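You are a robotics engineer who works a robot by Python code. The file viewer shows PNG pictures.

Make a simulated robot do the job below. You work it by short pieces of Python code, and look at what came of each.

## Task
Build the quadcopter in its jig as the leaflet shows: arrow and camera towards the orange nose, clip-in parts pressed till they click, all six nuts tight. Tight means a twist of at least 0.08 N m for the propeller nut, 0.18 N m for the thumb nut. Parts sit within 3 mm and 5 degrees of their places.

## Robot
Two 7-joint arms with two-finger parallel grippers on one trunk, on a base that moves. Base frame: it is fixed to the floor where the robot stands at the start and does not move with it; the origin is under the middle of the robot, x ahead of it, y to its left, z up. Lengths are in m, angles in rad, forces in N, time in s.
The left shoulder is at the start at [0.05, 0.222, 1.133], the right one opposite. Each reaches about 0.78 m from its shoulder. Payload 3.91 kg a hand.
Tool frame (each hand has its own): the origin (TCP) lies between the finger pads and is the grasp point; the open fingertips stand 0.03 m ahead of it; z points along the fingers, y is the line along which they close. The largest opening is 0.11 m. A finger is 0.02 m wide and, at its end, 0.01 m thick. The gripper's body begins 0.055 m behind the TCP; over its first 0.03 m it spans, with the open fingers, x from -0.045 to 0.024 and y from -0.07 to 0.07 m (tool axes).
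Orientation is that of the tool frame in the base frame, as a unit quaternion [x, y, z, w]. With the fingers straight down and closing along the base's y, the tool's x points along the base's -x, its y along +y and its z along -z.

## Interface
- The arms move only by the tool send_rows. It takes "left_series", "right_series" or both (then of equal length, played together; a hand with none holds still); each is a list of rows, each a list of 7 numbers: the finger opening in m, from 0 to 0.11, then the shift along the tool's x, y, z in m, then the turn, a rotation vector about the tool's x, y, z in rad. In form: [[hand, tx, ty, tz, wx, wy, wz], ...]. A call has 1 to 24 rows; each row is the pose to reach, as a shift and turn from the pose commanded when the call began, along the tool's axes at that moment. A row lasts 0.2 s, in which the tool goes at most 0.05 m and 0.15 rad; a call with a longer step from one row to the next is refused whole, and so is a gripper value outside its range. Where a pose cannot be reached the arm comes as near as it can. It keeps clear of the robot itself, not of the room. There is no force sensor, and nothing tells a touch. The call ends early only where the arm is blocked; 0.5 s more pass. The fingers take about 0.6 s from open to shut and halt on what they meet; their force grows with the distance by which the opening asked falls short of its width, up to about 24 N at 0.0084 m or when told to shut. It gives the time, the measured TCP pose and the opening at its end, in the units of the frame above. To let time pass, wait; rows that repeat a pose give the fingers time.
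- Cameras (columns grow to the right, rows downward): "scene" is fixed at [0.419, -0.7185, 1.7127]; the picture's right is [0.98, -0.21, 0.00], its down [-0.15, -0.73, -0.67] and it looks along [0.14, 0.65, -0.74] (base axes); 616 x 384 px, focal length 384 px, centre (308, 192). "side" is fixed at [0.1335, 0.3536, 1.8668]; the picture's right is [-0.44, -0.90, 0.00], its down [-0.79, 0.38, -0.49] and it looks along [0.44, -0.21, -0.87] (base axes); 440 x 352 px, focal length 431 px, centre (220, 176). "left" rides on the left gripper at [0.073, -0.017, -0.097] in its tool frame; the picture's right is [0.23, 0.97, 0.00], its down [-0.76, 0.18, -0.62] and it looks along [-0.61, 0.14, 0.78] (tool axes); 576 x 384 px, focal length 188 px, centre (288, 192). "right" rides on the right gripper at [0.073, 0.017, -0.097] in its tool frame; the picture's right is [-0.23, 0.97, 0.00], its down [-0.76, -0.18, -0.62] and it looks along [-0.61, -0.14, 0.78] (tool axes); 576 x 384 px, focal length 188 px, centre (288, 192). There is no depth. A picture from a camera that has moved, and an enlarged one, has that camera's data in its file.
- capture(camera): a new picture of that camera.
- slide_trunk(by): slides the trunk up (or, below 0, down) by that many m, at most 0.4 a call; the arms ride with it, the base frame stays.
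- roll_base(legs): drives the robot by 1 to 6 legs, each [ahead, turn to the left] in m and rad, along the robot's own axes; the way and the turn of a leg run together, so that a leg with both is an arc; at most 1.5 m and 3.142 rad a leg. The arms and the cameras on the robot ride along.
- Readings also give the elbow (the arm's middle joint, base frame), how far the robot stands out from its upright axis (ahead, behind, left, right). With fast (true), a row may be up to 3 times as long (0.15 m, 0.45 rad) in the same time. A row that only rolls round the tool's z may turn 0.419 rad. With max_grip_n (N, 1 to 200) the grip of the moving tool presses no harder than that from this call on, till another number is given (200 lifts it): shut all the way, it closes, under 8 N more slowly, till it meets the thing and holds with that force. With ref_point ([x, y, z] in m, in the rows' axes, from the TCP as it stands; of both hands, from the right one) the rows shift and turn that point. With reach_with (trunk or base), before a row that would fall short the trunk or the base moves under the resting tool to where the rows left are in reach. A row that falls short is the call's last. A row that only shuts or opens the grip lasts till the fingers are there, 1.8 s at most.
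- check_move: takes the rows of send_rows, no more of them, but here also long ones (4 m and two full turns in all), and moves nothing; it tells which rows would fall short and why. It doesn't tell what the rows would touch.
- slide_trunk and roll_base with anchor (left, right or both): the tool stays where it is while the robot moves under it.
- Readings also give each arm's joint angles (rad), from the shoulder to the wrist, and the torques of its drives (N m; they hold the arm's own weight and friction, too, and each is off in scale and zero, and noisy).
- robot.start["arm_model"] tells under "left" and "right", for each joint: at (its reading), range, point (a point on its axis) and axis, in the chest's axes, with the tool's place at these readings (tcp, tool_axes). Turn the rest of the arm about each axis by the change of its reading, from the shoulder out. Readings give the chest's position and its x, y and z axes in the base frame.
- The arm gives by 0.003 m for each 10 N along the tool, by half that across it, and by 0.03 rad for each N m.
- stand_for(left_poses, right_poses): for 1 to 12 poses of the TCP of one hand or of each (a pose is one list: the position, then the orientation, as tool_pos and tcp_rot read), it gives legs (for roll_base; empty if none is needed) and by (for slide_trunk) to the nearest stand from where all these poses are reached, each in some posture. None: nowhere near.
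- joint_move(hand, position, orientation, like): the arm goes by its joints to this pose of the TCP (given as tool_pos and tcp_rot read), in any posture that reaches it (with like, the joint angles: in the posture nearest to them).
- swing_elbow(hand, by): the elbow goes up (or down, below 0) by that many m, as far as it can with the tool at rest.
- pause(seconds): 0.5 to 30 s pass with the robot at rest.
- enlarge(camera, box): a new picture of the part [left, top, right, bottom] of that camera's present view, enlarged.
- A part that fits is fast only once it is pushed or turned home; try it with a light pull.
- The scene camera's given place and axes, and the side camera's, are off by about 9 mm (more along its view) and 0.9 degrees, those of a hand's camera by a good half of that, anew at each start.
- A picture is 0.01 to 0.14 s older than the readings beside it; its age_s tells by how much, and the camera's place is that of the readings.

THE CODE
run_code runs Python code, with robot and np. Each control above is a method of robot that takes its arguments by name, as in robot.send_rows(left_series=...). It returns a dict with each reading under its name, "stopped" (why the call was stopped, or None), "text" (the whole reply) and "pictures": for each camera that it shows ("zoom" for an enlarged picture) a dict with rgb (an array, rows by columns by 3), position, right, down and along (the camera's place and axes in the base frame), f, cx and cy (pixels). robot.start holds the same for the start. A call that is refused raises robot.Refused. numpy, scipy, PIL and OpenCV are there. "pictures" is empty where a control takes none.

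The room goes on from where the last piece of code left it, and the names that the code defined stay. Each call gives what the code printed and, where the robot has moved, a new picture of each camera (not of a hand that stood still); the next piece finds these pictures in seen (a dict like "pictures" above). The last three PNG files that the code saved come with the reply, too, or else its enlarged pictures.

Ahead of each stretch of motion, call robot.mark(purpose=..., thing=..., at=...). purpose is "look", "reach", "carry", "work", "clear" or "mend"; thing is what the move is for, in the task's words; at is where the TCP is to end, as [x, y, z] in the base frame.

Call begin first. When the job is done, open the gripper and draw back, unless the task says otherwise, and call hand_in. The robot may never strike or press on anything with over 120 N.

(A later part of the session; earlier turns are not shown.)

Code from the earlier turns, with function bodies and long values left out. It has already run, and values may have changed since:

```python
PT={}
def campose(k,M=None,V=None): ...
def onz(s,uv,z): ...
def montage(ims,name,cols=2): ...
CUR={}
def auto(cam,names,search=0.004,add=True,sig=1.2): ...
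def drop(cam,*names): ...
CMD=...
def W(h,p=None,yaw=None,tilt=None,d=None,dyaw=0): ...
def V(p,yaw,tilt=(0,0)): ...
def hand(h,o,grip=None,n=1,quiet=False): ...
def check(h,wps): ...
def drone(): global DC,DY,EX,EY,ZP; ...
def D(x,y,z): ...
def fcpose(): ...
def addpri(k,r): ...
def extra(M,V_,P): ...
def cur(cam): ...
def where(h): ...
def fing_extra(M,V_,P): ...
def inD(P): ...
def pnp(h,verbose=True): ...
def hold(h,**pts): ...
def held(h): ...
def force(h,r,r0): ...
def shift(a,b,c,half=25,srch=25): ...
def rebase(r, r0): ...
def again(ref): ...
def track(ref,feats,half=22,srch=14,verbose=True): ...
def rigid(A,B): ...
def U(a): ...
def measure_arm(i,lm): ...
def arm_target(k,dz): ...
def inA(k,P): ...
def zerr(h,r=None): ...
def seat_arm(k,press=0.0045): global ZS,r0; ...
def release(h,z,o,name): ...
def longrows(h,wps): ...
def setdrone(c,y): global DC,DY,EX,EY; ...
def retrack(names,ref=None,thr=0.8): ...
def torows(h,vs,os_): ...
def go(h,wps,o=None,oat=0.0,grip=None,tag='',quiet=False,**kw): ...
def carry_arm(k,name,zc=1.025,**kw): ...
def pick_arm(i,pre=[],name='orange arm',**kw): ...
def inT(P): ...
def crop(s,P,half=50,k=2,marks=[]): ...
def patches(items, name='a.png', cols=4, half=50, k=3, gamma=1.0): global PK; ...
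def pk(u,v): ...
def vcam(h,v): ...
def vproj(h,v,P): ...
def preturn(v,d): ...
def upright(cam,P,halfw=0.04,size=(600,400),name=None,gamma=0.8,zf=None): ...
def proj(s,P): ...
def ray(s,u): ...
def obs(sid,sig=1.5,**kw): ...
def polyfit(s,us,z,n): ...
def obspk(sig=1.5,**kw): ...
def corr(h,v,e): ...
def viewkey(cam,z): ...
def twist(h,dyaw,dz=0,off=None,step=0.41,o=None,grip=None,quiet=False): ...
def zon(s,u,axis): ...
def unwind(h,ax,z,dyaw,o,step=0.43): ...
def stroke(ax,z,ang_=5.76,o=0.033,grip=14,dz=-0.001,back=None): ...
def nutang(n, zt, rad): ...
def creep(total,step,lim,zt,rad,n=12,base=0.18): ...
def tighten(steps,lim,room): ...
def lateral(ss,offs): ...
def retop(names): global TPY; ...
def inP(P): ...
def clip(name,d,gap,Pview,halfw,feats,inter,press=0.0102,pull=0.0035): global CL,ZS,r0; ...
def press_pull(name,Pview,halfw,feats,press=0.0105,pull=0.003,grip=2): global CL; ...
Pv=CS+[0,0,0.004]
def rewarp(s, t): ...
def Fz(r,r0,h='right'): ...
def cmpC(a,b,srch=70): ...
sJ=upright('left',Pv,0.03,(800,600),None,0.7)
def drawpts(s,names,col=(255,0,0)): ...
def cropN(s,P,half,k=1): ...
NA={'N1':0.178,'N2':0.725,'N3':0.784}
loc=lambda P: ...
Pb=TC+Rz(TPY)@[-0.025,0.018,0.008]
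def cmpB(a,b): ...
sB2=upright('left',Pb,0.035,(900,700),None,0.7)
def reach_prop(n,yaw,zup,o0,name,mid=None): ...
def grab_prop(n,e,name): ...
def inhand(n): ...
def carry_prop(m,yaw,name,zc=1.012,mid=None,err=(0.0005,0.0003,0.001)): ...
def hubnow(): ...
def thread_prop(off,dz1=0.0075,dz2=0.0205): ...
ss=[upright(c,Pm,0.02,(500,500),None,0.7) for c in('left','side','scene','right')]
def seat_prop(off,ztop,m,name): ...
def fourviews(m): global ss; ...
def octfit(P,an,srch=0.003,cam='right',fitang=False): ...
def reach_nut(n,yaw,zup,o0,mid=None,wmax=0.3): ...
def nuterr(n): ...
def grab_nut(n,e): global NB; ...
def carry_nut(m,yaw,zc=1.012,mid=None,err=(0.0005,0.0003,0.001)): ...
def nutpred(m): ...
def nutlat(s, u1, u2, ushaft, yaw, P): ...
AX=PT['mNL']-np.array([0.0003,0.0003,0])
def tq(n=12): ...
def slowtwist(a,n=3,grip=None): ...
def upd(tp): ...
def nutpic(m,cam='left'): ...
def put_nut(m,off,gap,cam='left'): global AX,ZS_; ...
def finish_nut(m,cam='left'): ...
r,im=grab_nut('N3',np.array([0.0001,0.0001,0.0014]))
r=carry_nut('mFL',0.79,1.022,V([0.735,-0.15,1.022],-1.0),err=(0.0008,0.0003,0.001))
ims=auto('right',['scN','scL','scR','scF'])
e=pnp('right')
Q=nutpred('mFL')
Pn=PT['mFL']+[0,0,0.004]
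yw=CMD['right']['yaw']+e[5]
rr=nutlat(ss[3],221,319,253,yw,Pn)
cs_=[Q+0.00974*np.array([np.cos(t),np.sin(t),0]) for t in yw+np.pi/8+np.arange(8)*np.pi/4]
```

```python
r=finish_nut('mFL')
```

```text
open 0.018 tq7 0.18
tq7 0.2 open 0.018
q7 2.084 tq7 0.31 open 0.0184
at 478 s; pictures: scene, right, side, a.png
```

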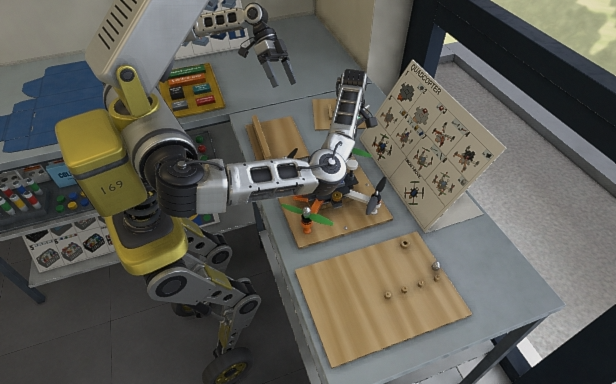

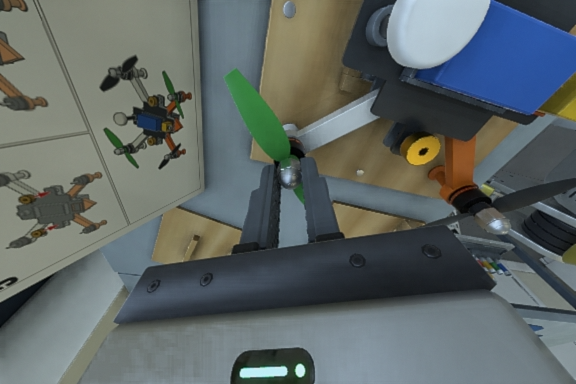

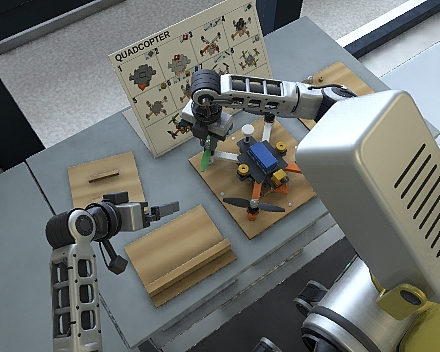

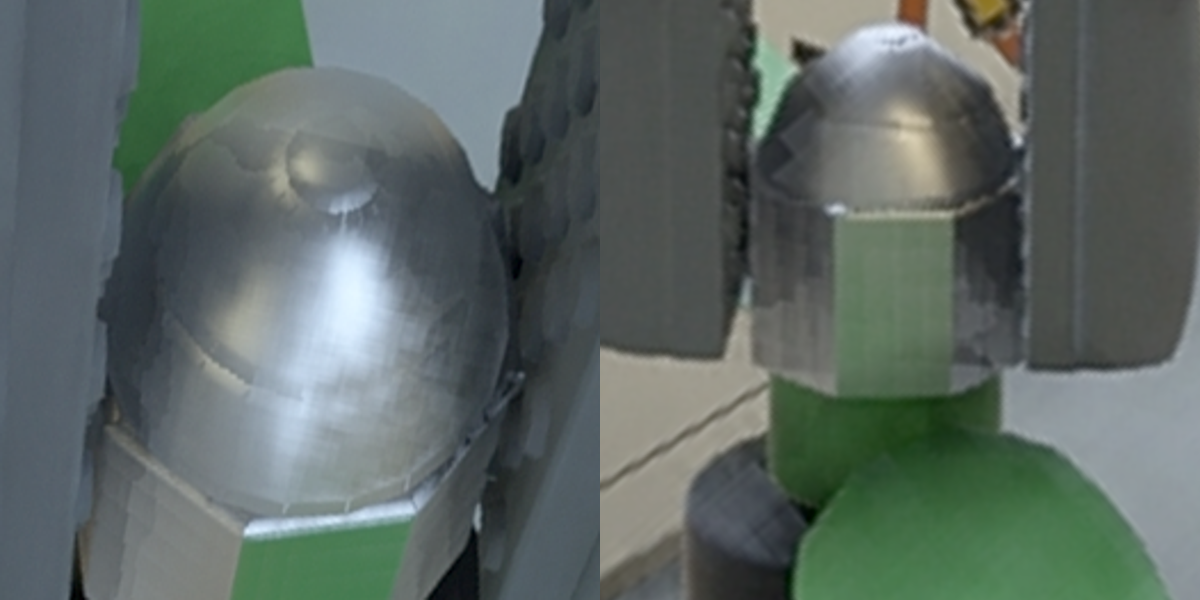

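```python
robot.mark(purpose='clear',thing='propeller nut',at=[AX[0],AX[1],1.02])
hand('right',0.028,grip=200,quiet=True)
r=reach_nut('N4',NA['N4']-3*np.pi/4,1.025,0.028,V([0.75,-0.15,1.025],-2.2))
e,_,im=nuterr('N4'); im.save('b.png')
CUR.pop('scene',None); CUR.pop('side',None); CUR.pop('left',None)
patches([(c,PT[n]) for c in('scene','side') for n in['mNL','mFL','mNR','mFR']],'a.png',4,half=60,k=3,gamma=0.8)
```

```text
right t 481.8 cmd [ 0.8195 -0.2814  0.914 ] yaw -1.614 open 0.0283 chest z 1.1651 stopped None
   err mm [-1.6 -0.1  1. ] fk [-1.9 -1.4  2.5] | mrad [ 2.9  2.8 -5.1] fk [ 4.   3.8 -6.6]
   q [1.325, 0.904, -1.271, 0.731, -1.745, 1.531, -1.34] tq [12.75, 1.23, 5.77, -0.87, -0.19, -0.02, 0.18]
nut seen [ 1.4 -0.3  0. ] hand err [-2.  -0.7  2.4] nut in tool [ 0.7  2.2 46.1]
at 482 s; pictures: scene, right, side, b.png, a.png
```

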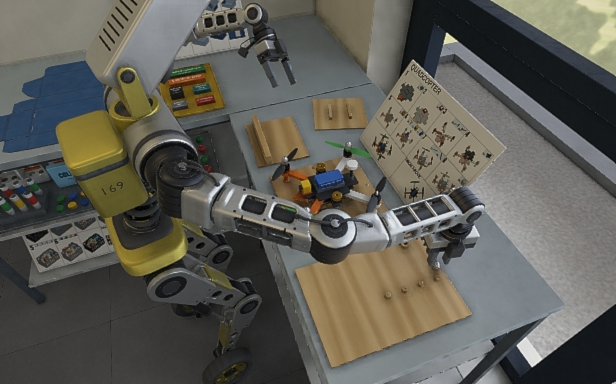

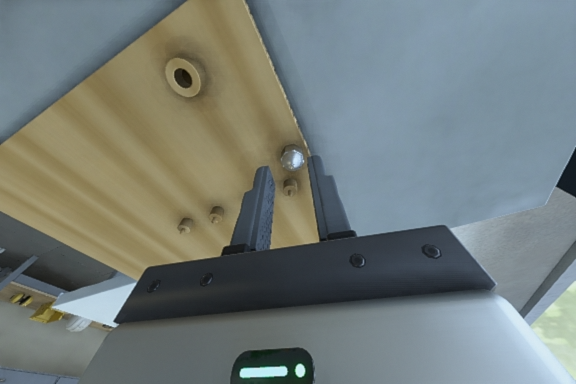

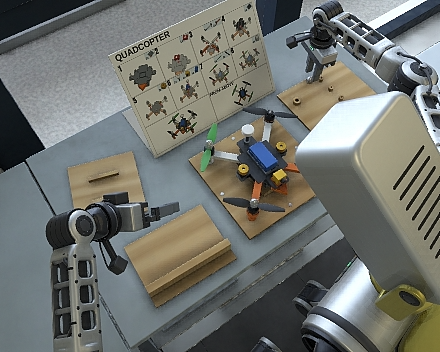

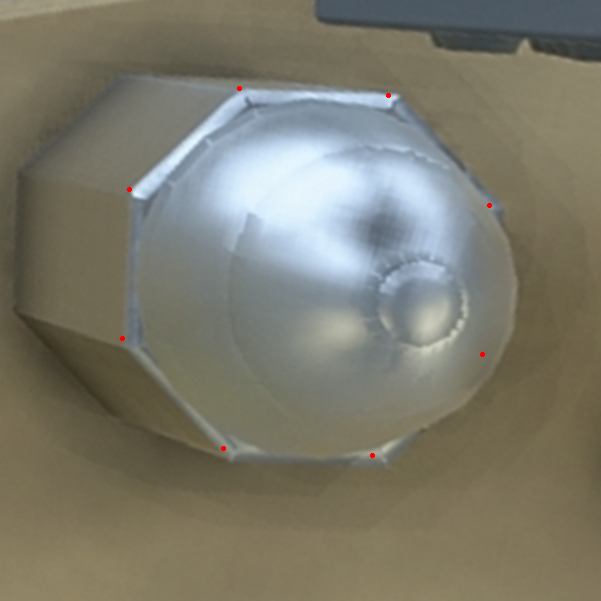

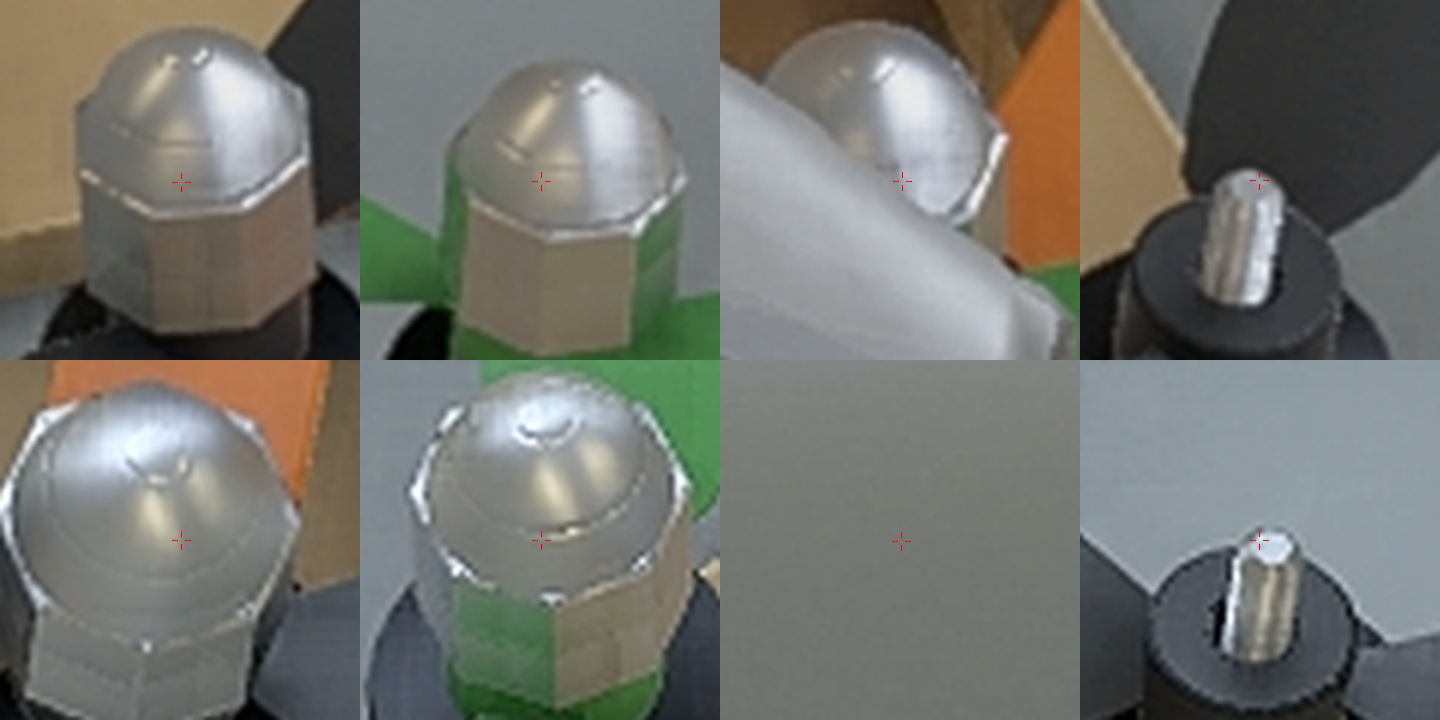

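```python
upd({'mFR':[(1249,186),(1272,547)]})
r,im=grab_nut('N4',np.array([-0.0018,-0.0005,0.0017])); im.save('b.png')
assert 0.016<r['right_opening']<0.0195
r=carry_nut('mFR',0.565,1.012,None,err=(0.0003,0.0005,0.001)); r0=r
ims=auto('right',['scN','scL','scR','scF']); montage(ims,'c.png',6) if ims else None
fourviews('mFR')
```

```text
mFR [-0.97 -0.45  0.  ]
right t 484.1 cmd [ 0.8213 -0.2809  0.889 ] yaw -1.614 open 0.018 chest z 1.1651 stopped None
   err mm [-0.5 -2.4  0.8] fk [-0.7 -0.8  0.7] | mrad [ 2.9  2.8 -5.1] fk [ 2.3  4.4 -4.7]
   q [1.285, 0.86, -1.274, 0.654, -1.742, 1.475, -1.375] tq [13.27, 1.75, 5.39, -1.17, -0.17, 0.01, 0.14]
nut seen [ 1.8 -0.8  0. ] hand err [-1.8 -0.5  1.3] nut in tool [-0.1  0.1 20. ]
right t 487.2 cmd [ 0.7193 -0.0812  0.9821] yaw 0.565 open 0.018 chest z 1.165 stopped None
   err mm [-0.7  0.4  0.2] fk [ 1.6 -0.8  1.8] | mrad [ 2.7  4.9 -5.7] fk [ 3.6  5.1 -5.2]
   q [1.438, 0.869, -1.342, 1.47, -1.663, 1.688, -2.742] tq [13.02, -0.1, 7.72, -1.71, -0.16, 0.03, 0.1]
at 487 s; pictures: scene, right, side, b.png, c.png, a.png
```

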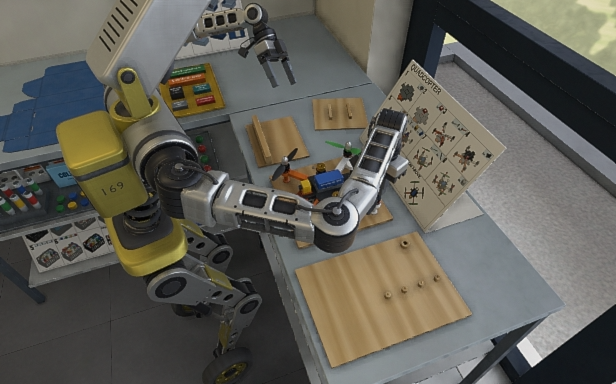

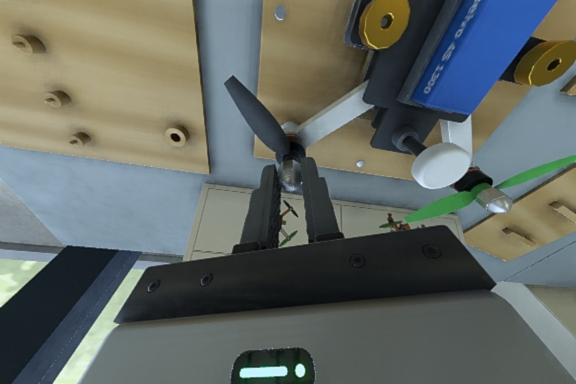

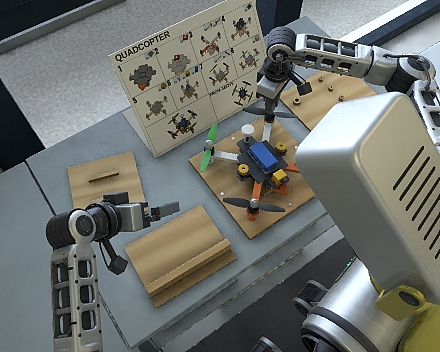

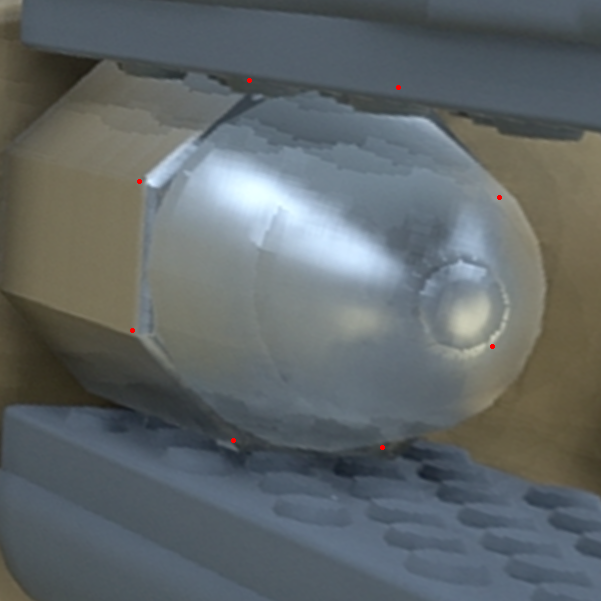

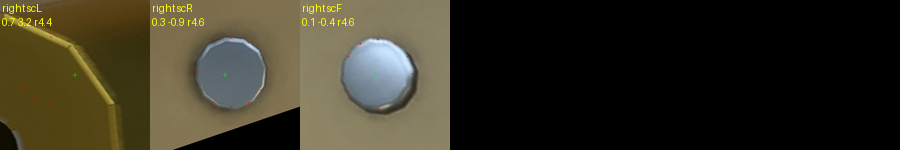

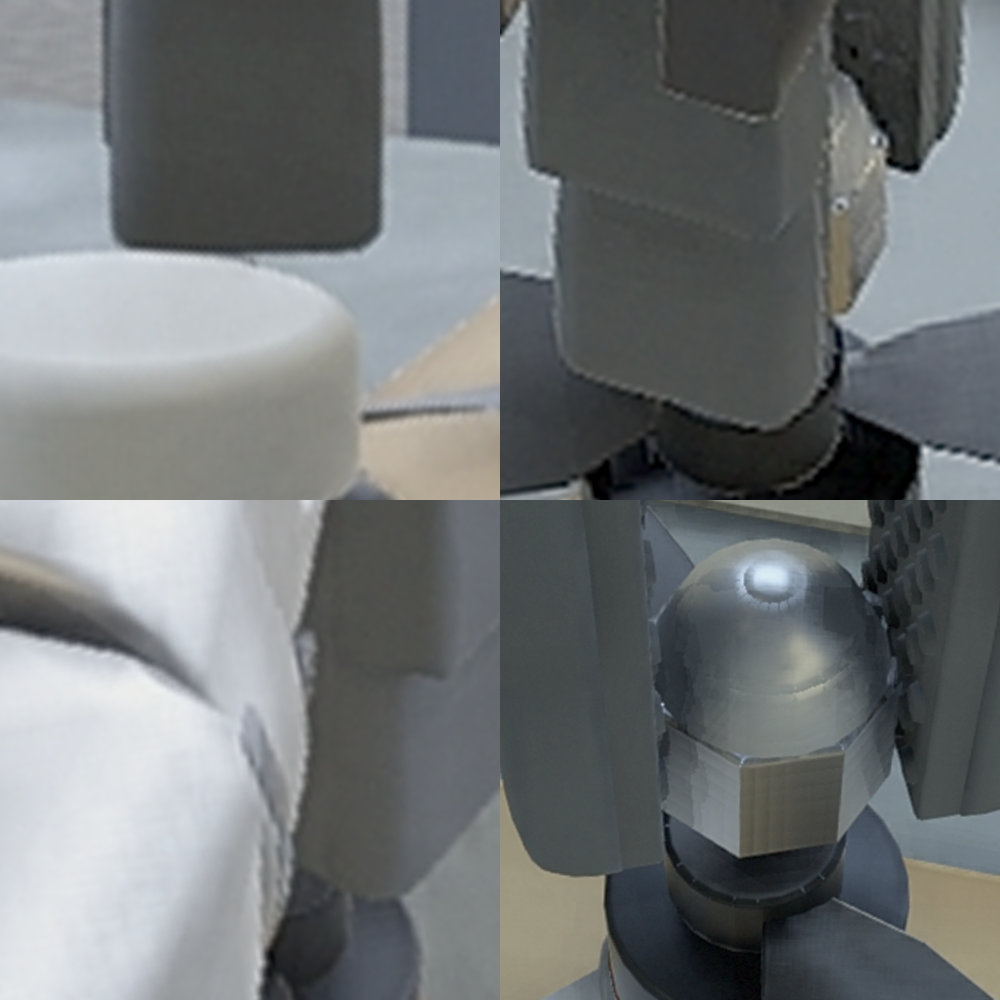

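```python
drop('right','scL'); NB[0]=-0.00035; e=pnp('right'); Q=nutpred('mFR'); Pn=PT['mFR']+[0,0,0.004]; yw=CMD['right']['yaw']+e[5]
rr=nutlat(ss[3],239,338,257,yw,Pn); print(rr)
cs_=[Q+0.00974*np.array([np.cos(t),np.sin(t),0]) for t in yw+np.pi/8+np.arange(8)*np.pi/4]
pc=np.sort([proj(ss[1],c)[0][0] for c in cs_]); print('side corners predicted',np.round(pc),'seen 350, 386; motor centre 251')
side=((350+386)/2-pc[-3:][[0,2]].mean()+proj(ss[1],Q)[0][0]-251)/12.5; print(side)
off=lateral([ss[1],ss[3]],[side,rr[0]*0.96])
ss[1]['im'].save('a.png')
```

```text
pnp {'scR': 0.3, 'scF': 0.5}
right true [ 0.7198 -0.0815  0.9827] true-cmd mm/mrad [ 0.5 -0.3  0.6  2.2  4.3 -6.3]
nut by hand pose: off mm [ 0.36 -0.58 15.2 ]
(np.float64(0.7936647172106314), array([-26. ,  69.1]))
side corners predicted [130. 165. 167. 251. 254. 338. 341. 375.] seen 350, 386; motor centre 251
1.0417540108330559
offset mm [-0.4201 -0.9838] res [0. 0.]
at 487 s; pictures: a.png
```

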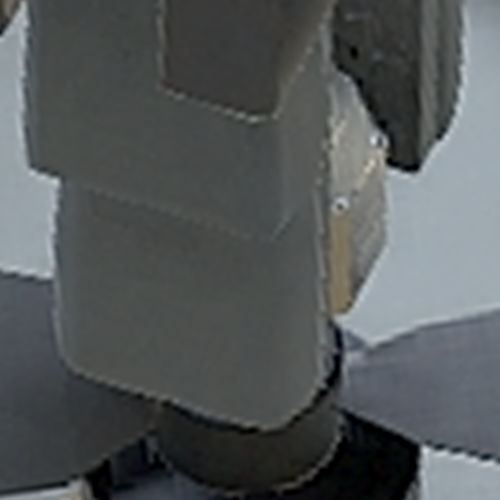

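```python
put_nut('mFR',(0.0,-0.00078),0.0127,cam='right')
```

```text
right t 488.4 cmd [ 0.7193 -0.0805  0.9759] yaw 0.565 open 0.018 chest z 1.165 stopped None
   err mm [ 0.1 -1.4  0.6] fk [ 2.6 -1.2  2. ] | mrad [ 2.7  4.9 -5.7] fk [ 3.2  5.6 -8.5]
   q [1.428, 0.866, -1.346, 1.464, -1.669, 1.676, -2.742] tq [12.72, 0.41, 7.66, -1.29, -0.21, -0.03, 0.14]
   push by hand N [ 0.3  0.  -0.5] dtq [-0.3   0.51 -0.06  0.42 -0.05 -0.06  0.04]
   push by hand N [ 0.5  0.6 -0.9] dtq [-0.37 -0.11 -0.05 -0.1   0.01 -0.16  0.01]
right t 492.6 cmd [ 0.7195 -0.0806  0.9703] yaw -4.933 open 0.018 chest z 1.1669 stopped None
   err mm [0.3 1.2 1.6] fk [ 1.4 -0.7  0.5] | mrad [ 1.2 -1.6 -5. ] fk [-0.5  0.3 -3.8]
   q [1.272, 0.834, -1.136, 1.468, -1.794, 1.756, 2.738] tq [12.06, 0.16, 6.94, -1.23, -0.15, 0.09, 0.2]
   push by hand N [-0.4 -0.2 -1.9] dtq [-0.96  0.26 -0.78  0.48  0.01  0.06  0.1 ]
regrip open 0.0181 q7 -2.74 tq7 0.19
right t 500.5 cmd [ 0.7195 -0.0806  0.9705] yaw -4.933 open 0.0179 chest z 1.1651 stopped None
   err mm [0.6 0.6 1. ] fk [ 0.2 -0.   0.5] | mrad [ 2.8 -0.3 -3.4] fk [ 1.8 -0.9 -3.1]
   q [1.281, 0.836, -1.143, 1.47, -1.787, 1.754, 2.74] tq [12.76, 1.52, 7.91, -0.59, -0.24, 0.08, 0.2]
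   push by hand N [-0.1 -0.8  0.5] dtq [-0.26  1.62  0.19  1.12 -0.08  0.05  0.1 ]
regrip open 0.018 q7 -2.74 tq7 0.2
right t 508.4 cmd [ 0.7195 -0.0806  0.9701] yaw -4.933 open 0.018 chest z 1.1672 stopped None
   err mm [-0.2  0.4  2.1] fk [ 0.6 -0.2  0.9] | mrad [ 1.2 -1.6 -2.2] fk [ 0.9 -0.1 -2.5]
   q [1.276, 0.838, -1.143, 1.471, -1.789, 1.751, 2.738] tq [12.68, 0.35, 7.72, -0.61, -0.27, 0.0, 0.16]
   push by hand N [ 0.2 -0.1 -0.2] dtq [-0.34  0.45  0.    1.1  -0.11 -0.03  0.06]
regrip open 0.0183 q7 -2.742 tq7 0.09
right t 516.3 cmd [ 0.7195 -0.0806  0.9699] yaw -4.933 open 0.0183 chest z 1.1681 stopped None
   err mm [1.9 0.4 1.3] fk [-0.1 -0.6 -0. ] | mrad [-1.6 -1.2 -5. ] fk [-1.5 -1.5 -5.5]
   q [1.26, 0.831, -1.124, 1.47, -1.805, 1.758, 2.74] tq [12.6, 0.11, 8.01, -0.67, -0.17, -0.05, 0.2]
   push by hand N [0.  0.4 0.1] dtq [-0.42  0.21  0.29  1.04 -0.01 -0.08  0.1 ]
at 516 s; pictures: scene, right, side, a.png
```

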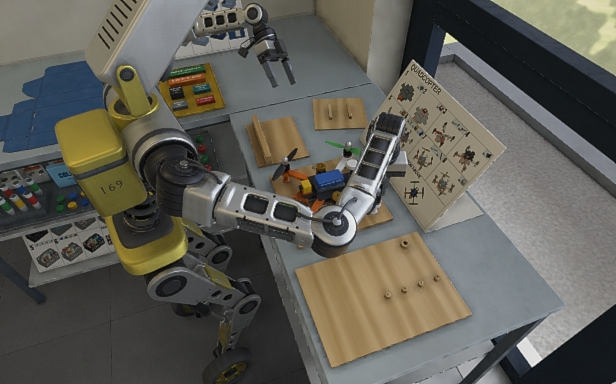

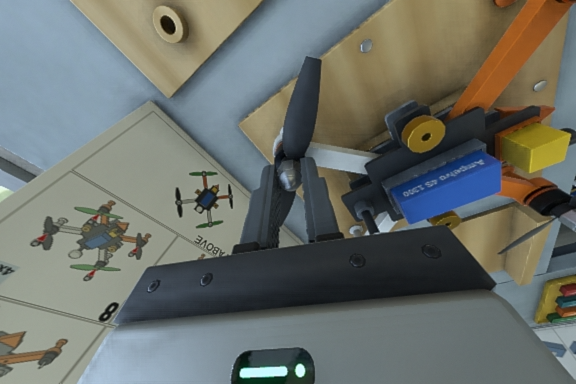

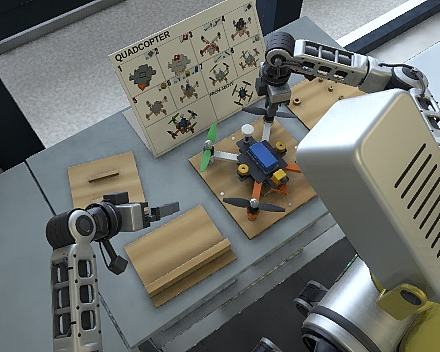

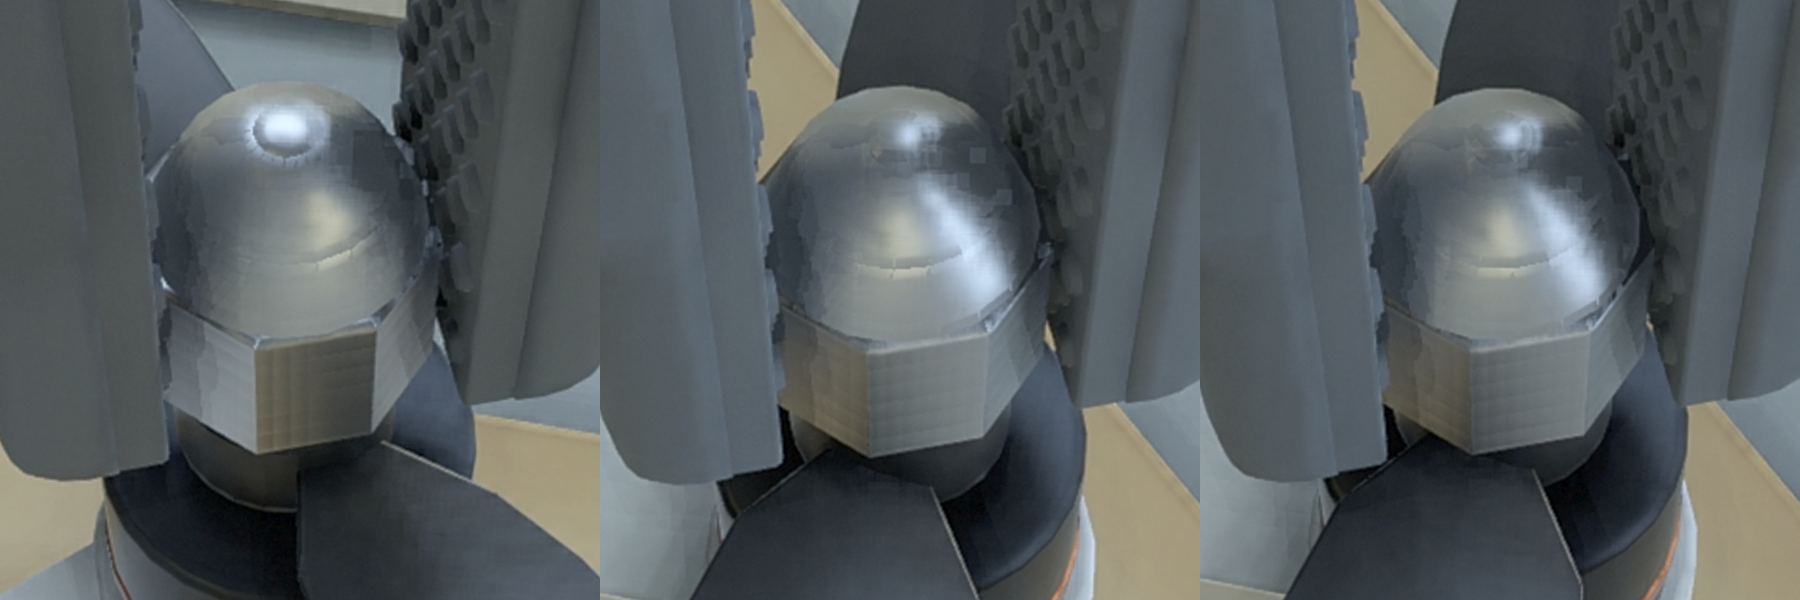

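```python
r=finish_nut('mFR',cam='right')
```

```text
open 0.0176 tq7 0.2
tq7 0.17 open 0.0176
q7 2.112 tq7 0.31 open 0.0182
at 524 s; pictures: scene, right, side, a.png
```

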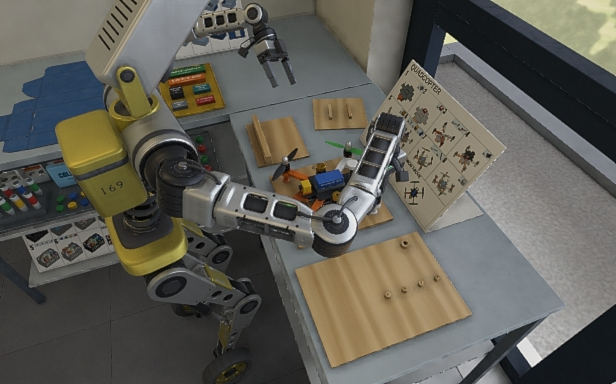

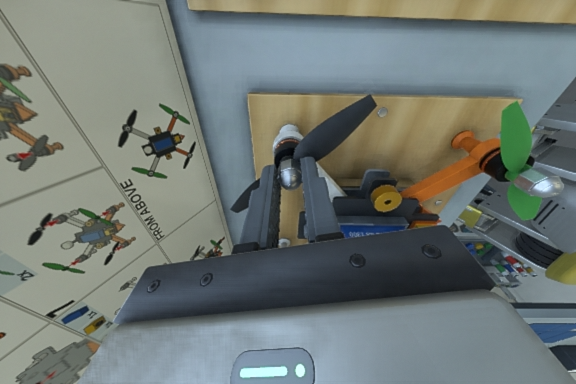

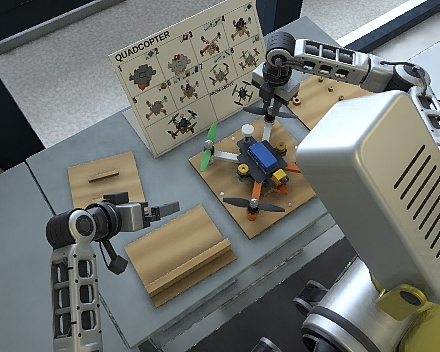

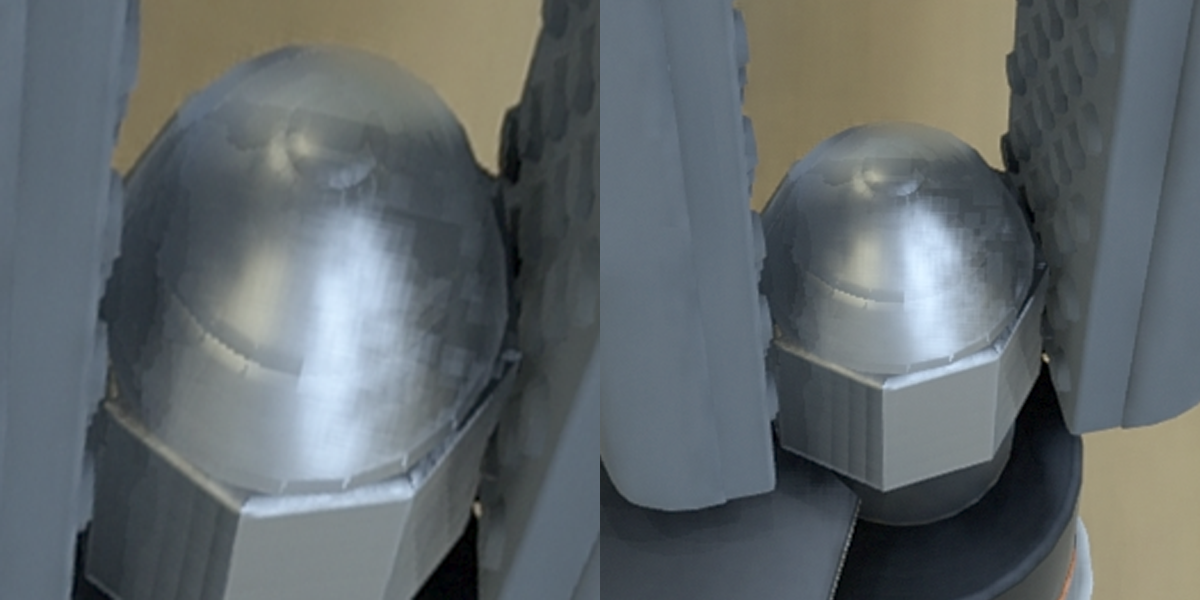

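```python
robot.mark(purpose='clear',thing='propeller nut',at=[0.60,-0.30,1.07])
hand('right',0.030,grip=200,quiet=True)
a=W('right'); a[2]=1.04
r=go('right',[a,V([0.60,-0.30,1.07],-2.6)],o=0.09,oat=0.35,wmax=0.25,blend=0.04)
for c in('scene','side','left','right'): CUR.pop(c,None)
C0=np.array([0.608,0.002,0.925])
sS=upright('side',C0,0.21,(1200,1100),'a.png',0.8)
sC_=upright('scene',C0,0.21,(1200,900),'b.png',0.8)
sLf=upright('left',C0,0.19,(1400,700),'c.png',0.7)
```

```text
right t 527.2 cmd [ 0.6  -0.3   1.07] yaw -2.600 open 0.0901 chest z 1.1689 stopped None
   err mm [1.4 0.7 1.2] fk [1.  1.4 1.5] | mrad [ 0.5 -1.9 -1.2] fk [-1.  -1.8 -1.8]
   q [1.377, 1.649, -1.07, 1.944, -1.443, 1.85, 0.15] tq [5.34, 1.43, 7.26, -2.44, -0.29, -0.05, 0.09]
shot 934 side a.png
shot 937 scene b.png
shot 940 left c.png
at 527 s; pictures: scene, right, side, a.png, b.png, c.png
```

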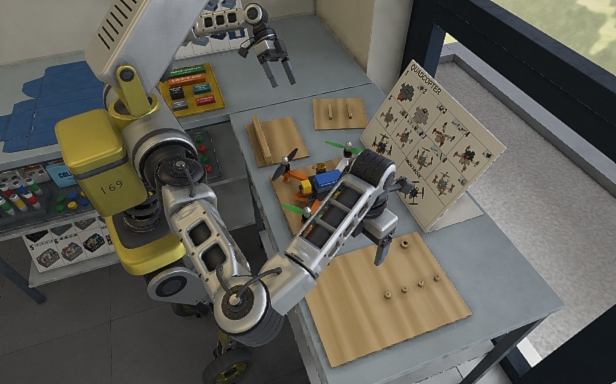

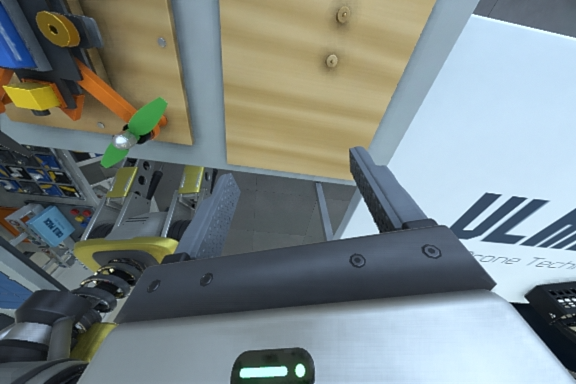

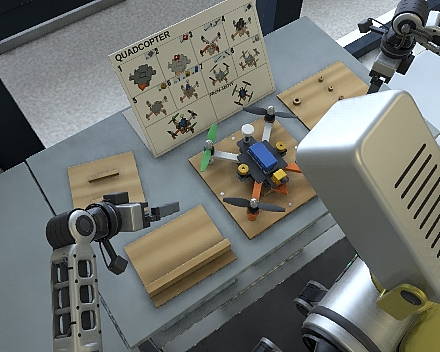

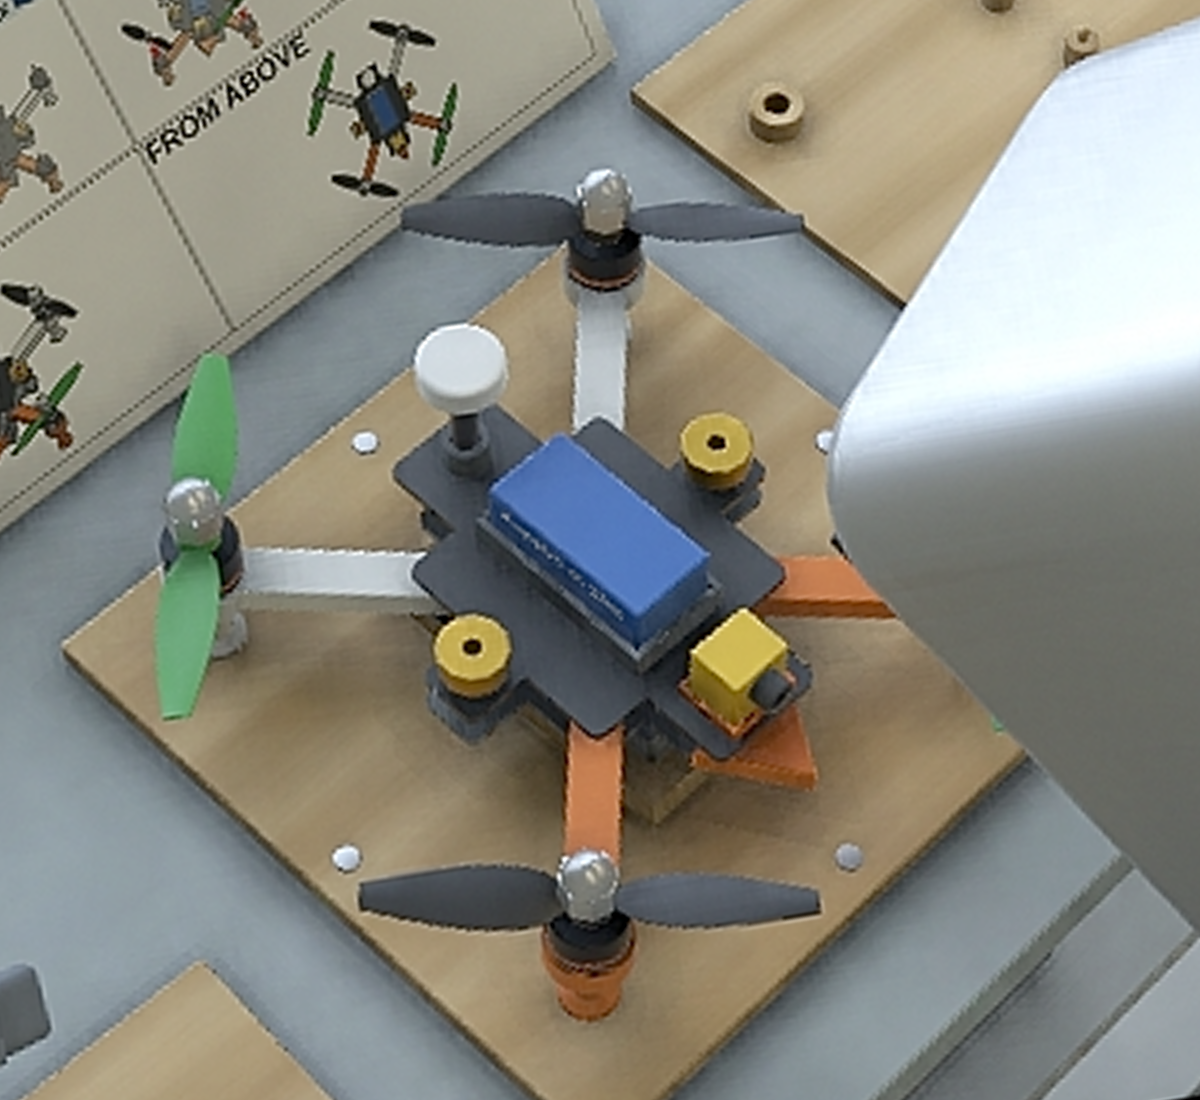

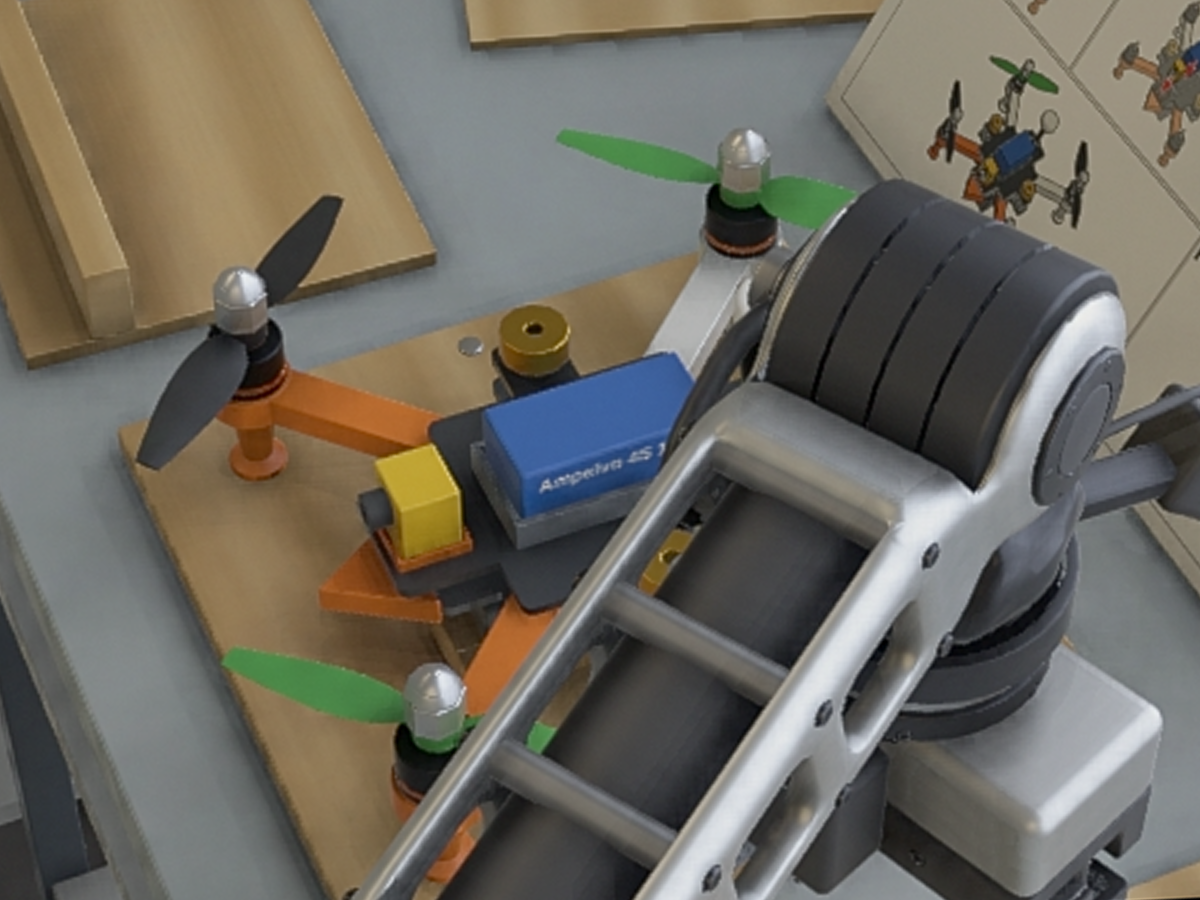

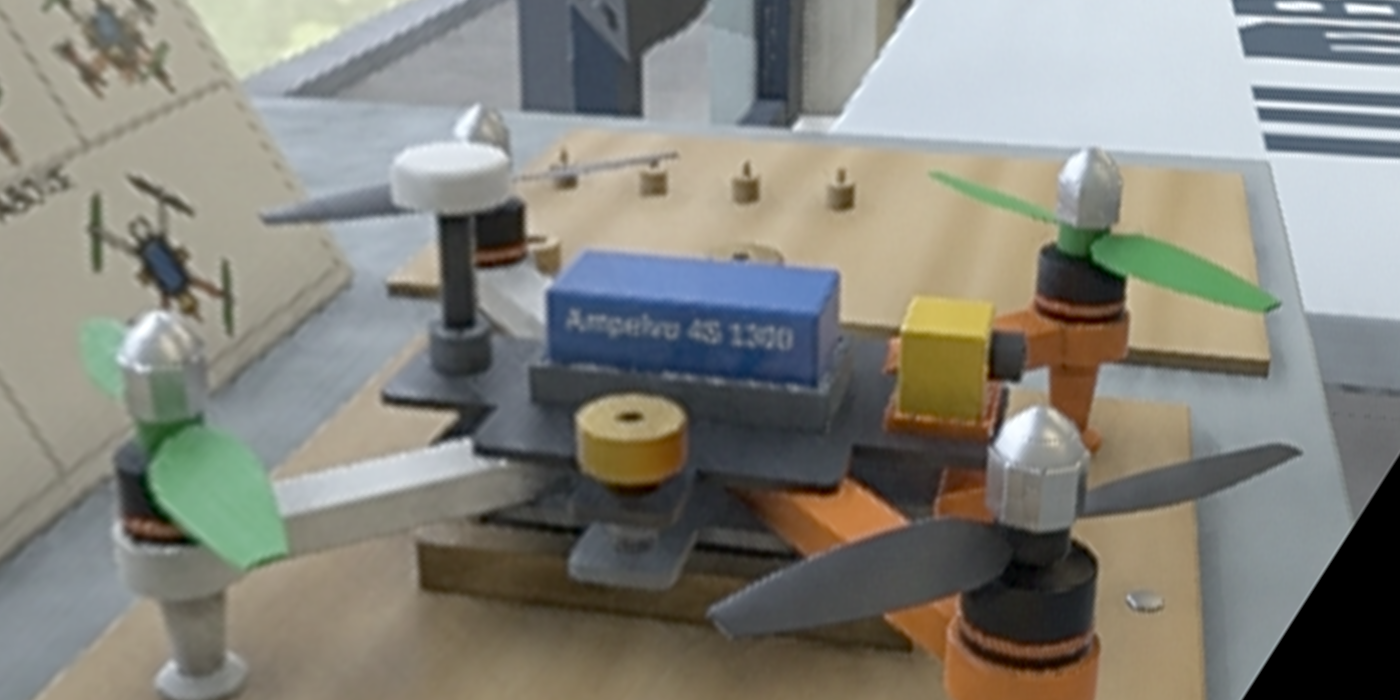

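```python
sK=upright('left',Pv,0.03,(800,600),None,0.7); sBt=upright('left',Pb,0.035,(900,700),None,0.7)
o={nm:shift(sJ,sK,c,14,45) for nm,c in dict(lens=(655,268),sock=(560,480),plate=(100,535)).items()}; print(o,'camera above seat mm',-(o['lens'][1]-o['plate'][1])/12.1)
o={nm:shift(sB2,sBt,c,20,45) for nm,c in dict(text=(420,270),sock=(818,570)).items()}; print(o,'battery above seat mm',-(o['text'][1]-o['sock'][1])/11.6)
def ang2(s,a,b,z=0.933): d=onz(s,a,z)-onz(s,b,z); return np.degrees(np.arctan2(d[1],d[0]))%180
print('prop NL',ang2(sS,(361,896),(820,901)),'FR',ang2(sS,(403,218),(802,223)),'FL',ang2(sS,(215,356),(176,717)),'NR',ang2(sC_,(228,657),(434,735)))
print('arm NL-FR',ang2(sS,(588,868),(604,183),0.958)-90)
montage([sJ['im'],sK['im']],'a.png',2)
```

```text
{'lens': array([-18.18, -17.37,   1.  ]), 'sock': array([-18.9 , -22.71,   0.81]), 'plate': array([-19.99, -18.28,   0.99])} camera above seat mm -0.07520661157024795
{'text': array([-10.64,   1.93,   0.99]), 'sock': array([-9.68,  0.08,  0.94])} battery above seat mm -0.15948275862068964
prop NL 53.11710097030746 FR 52.89837863585751 FL 142.49740701665087 NR 139.88484850976718
arm NL-FR 52.713738417651314
at 527 s; pictures: a.png
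```

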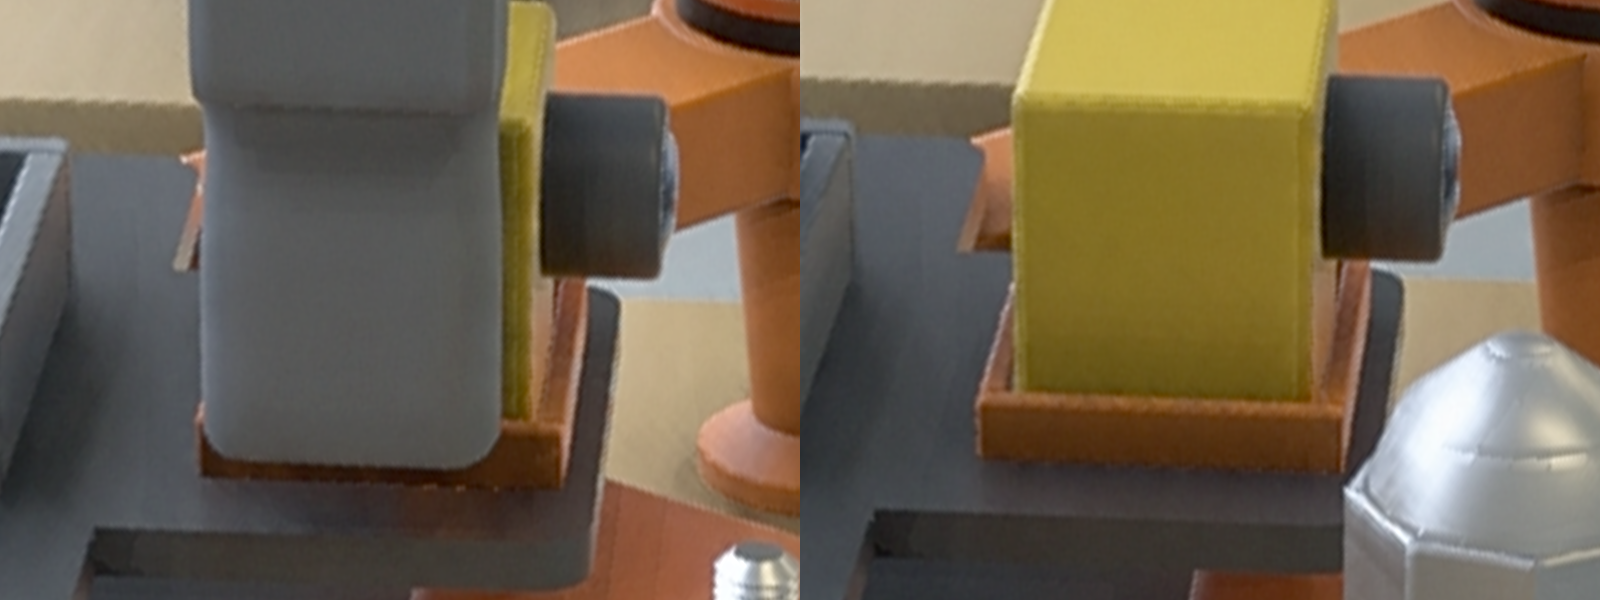

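Request:
hand_in()

```text
Handed in.
```

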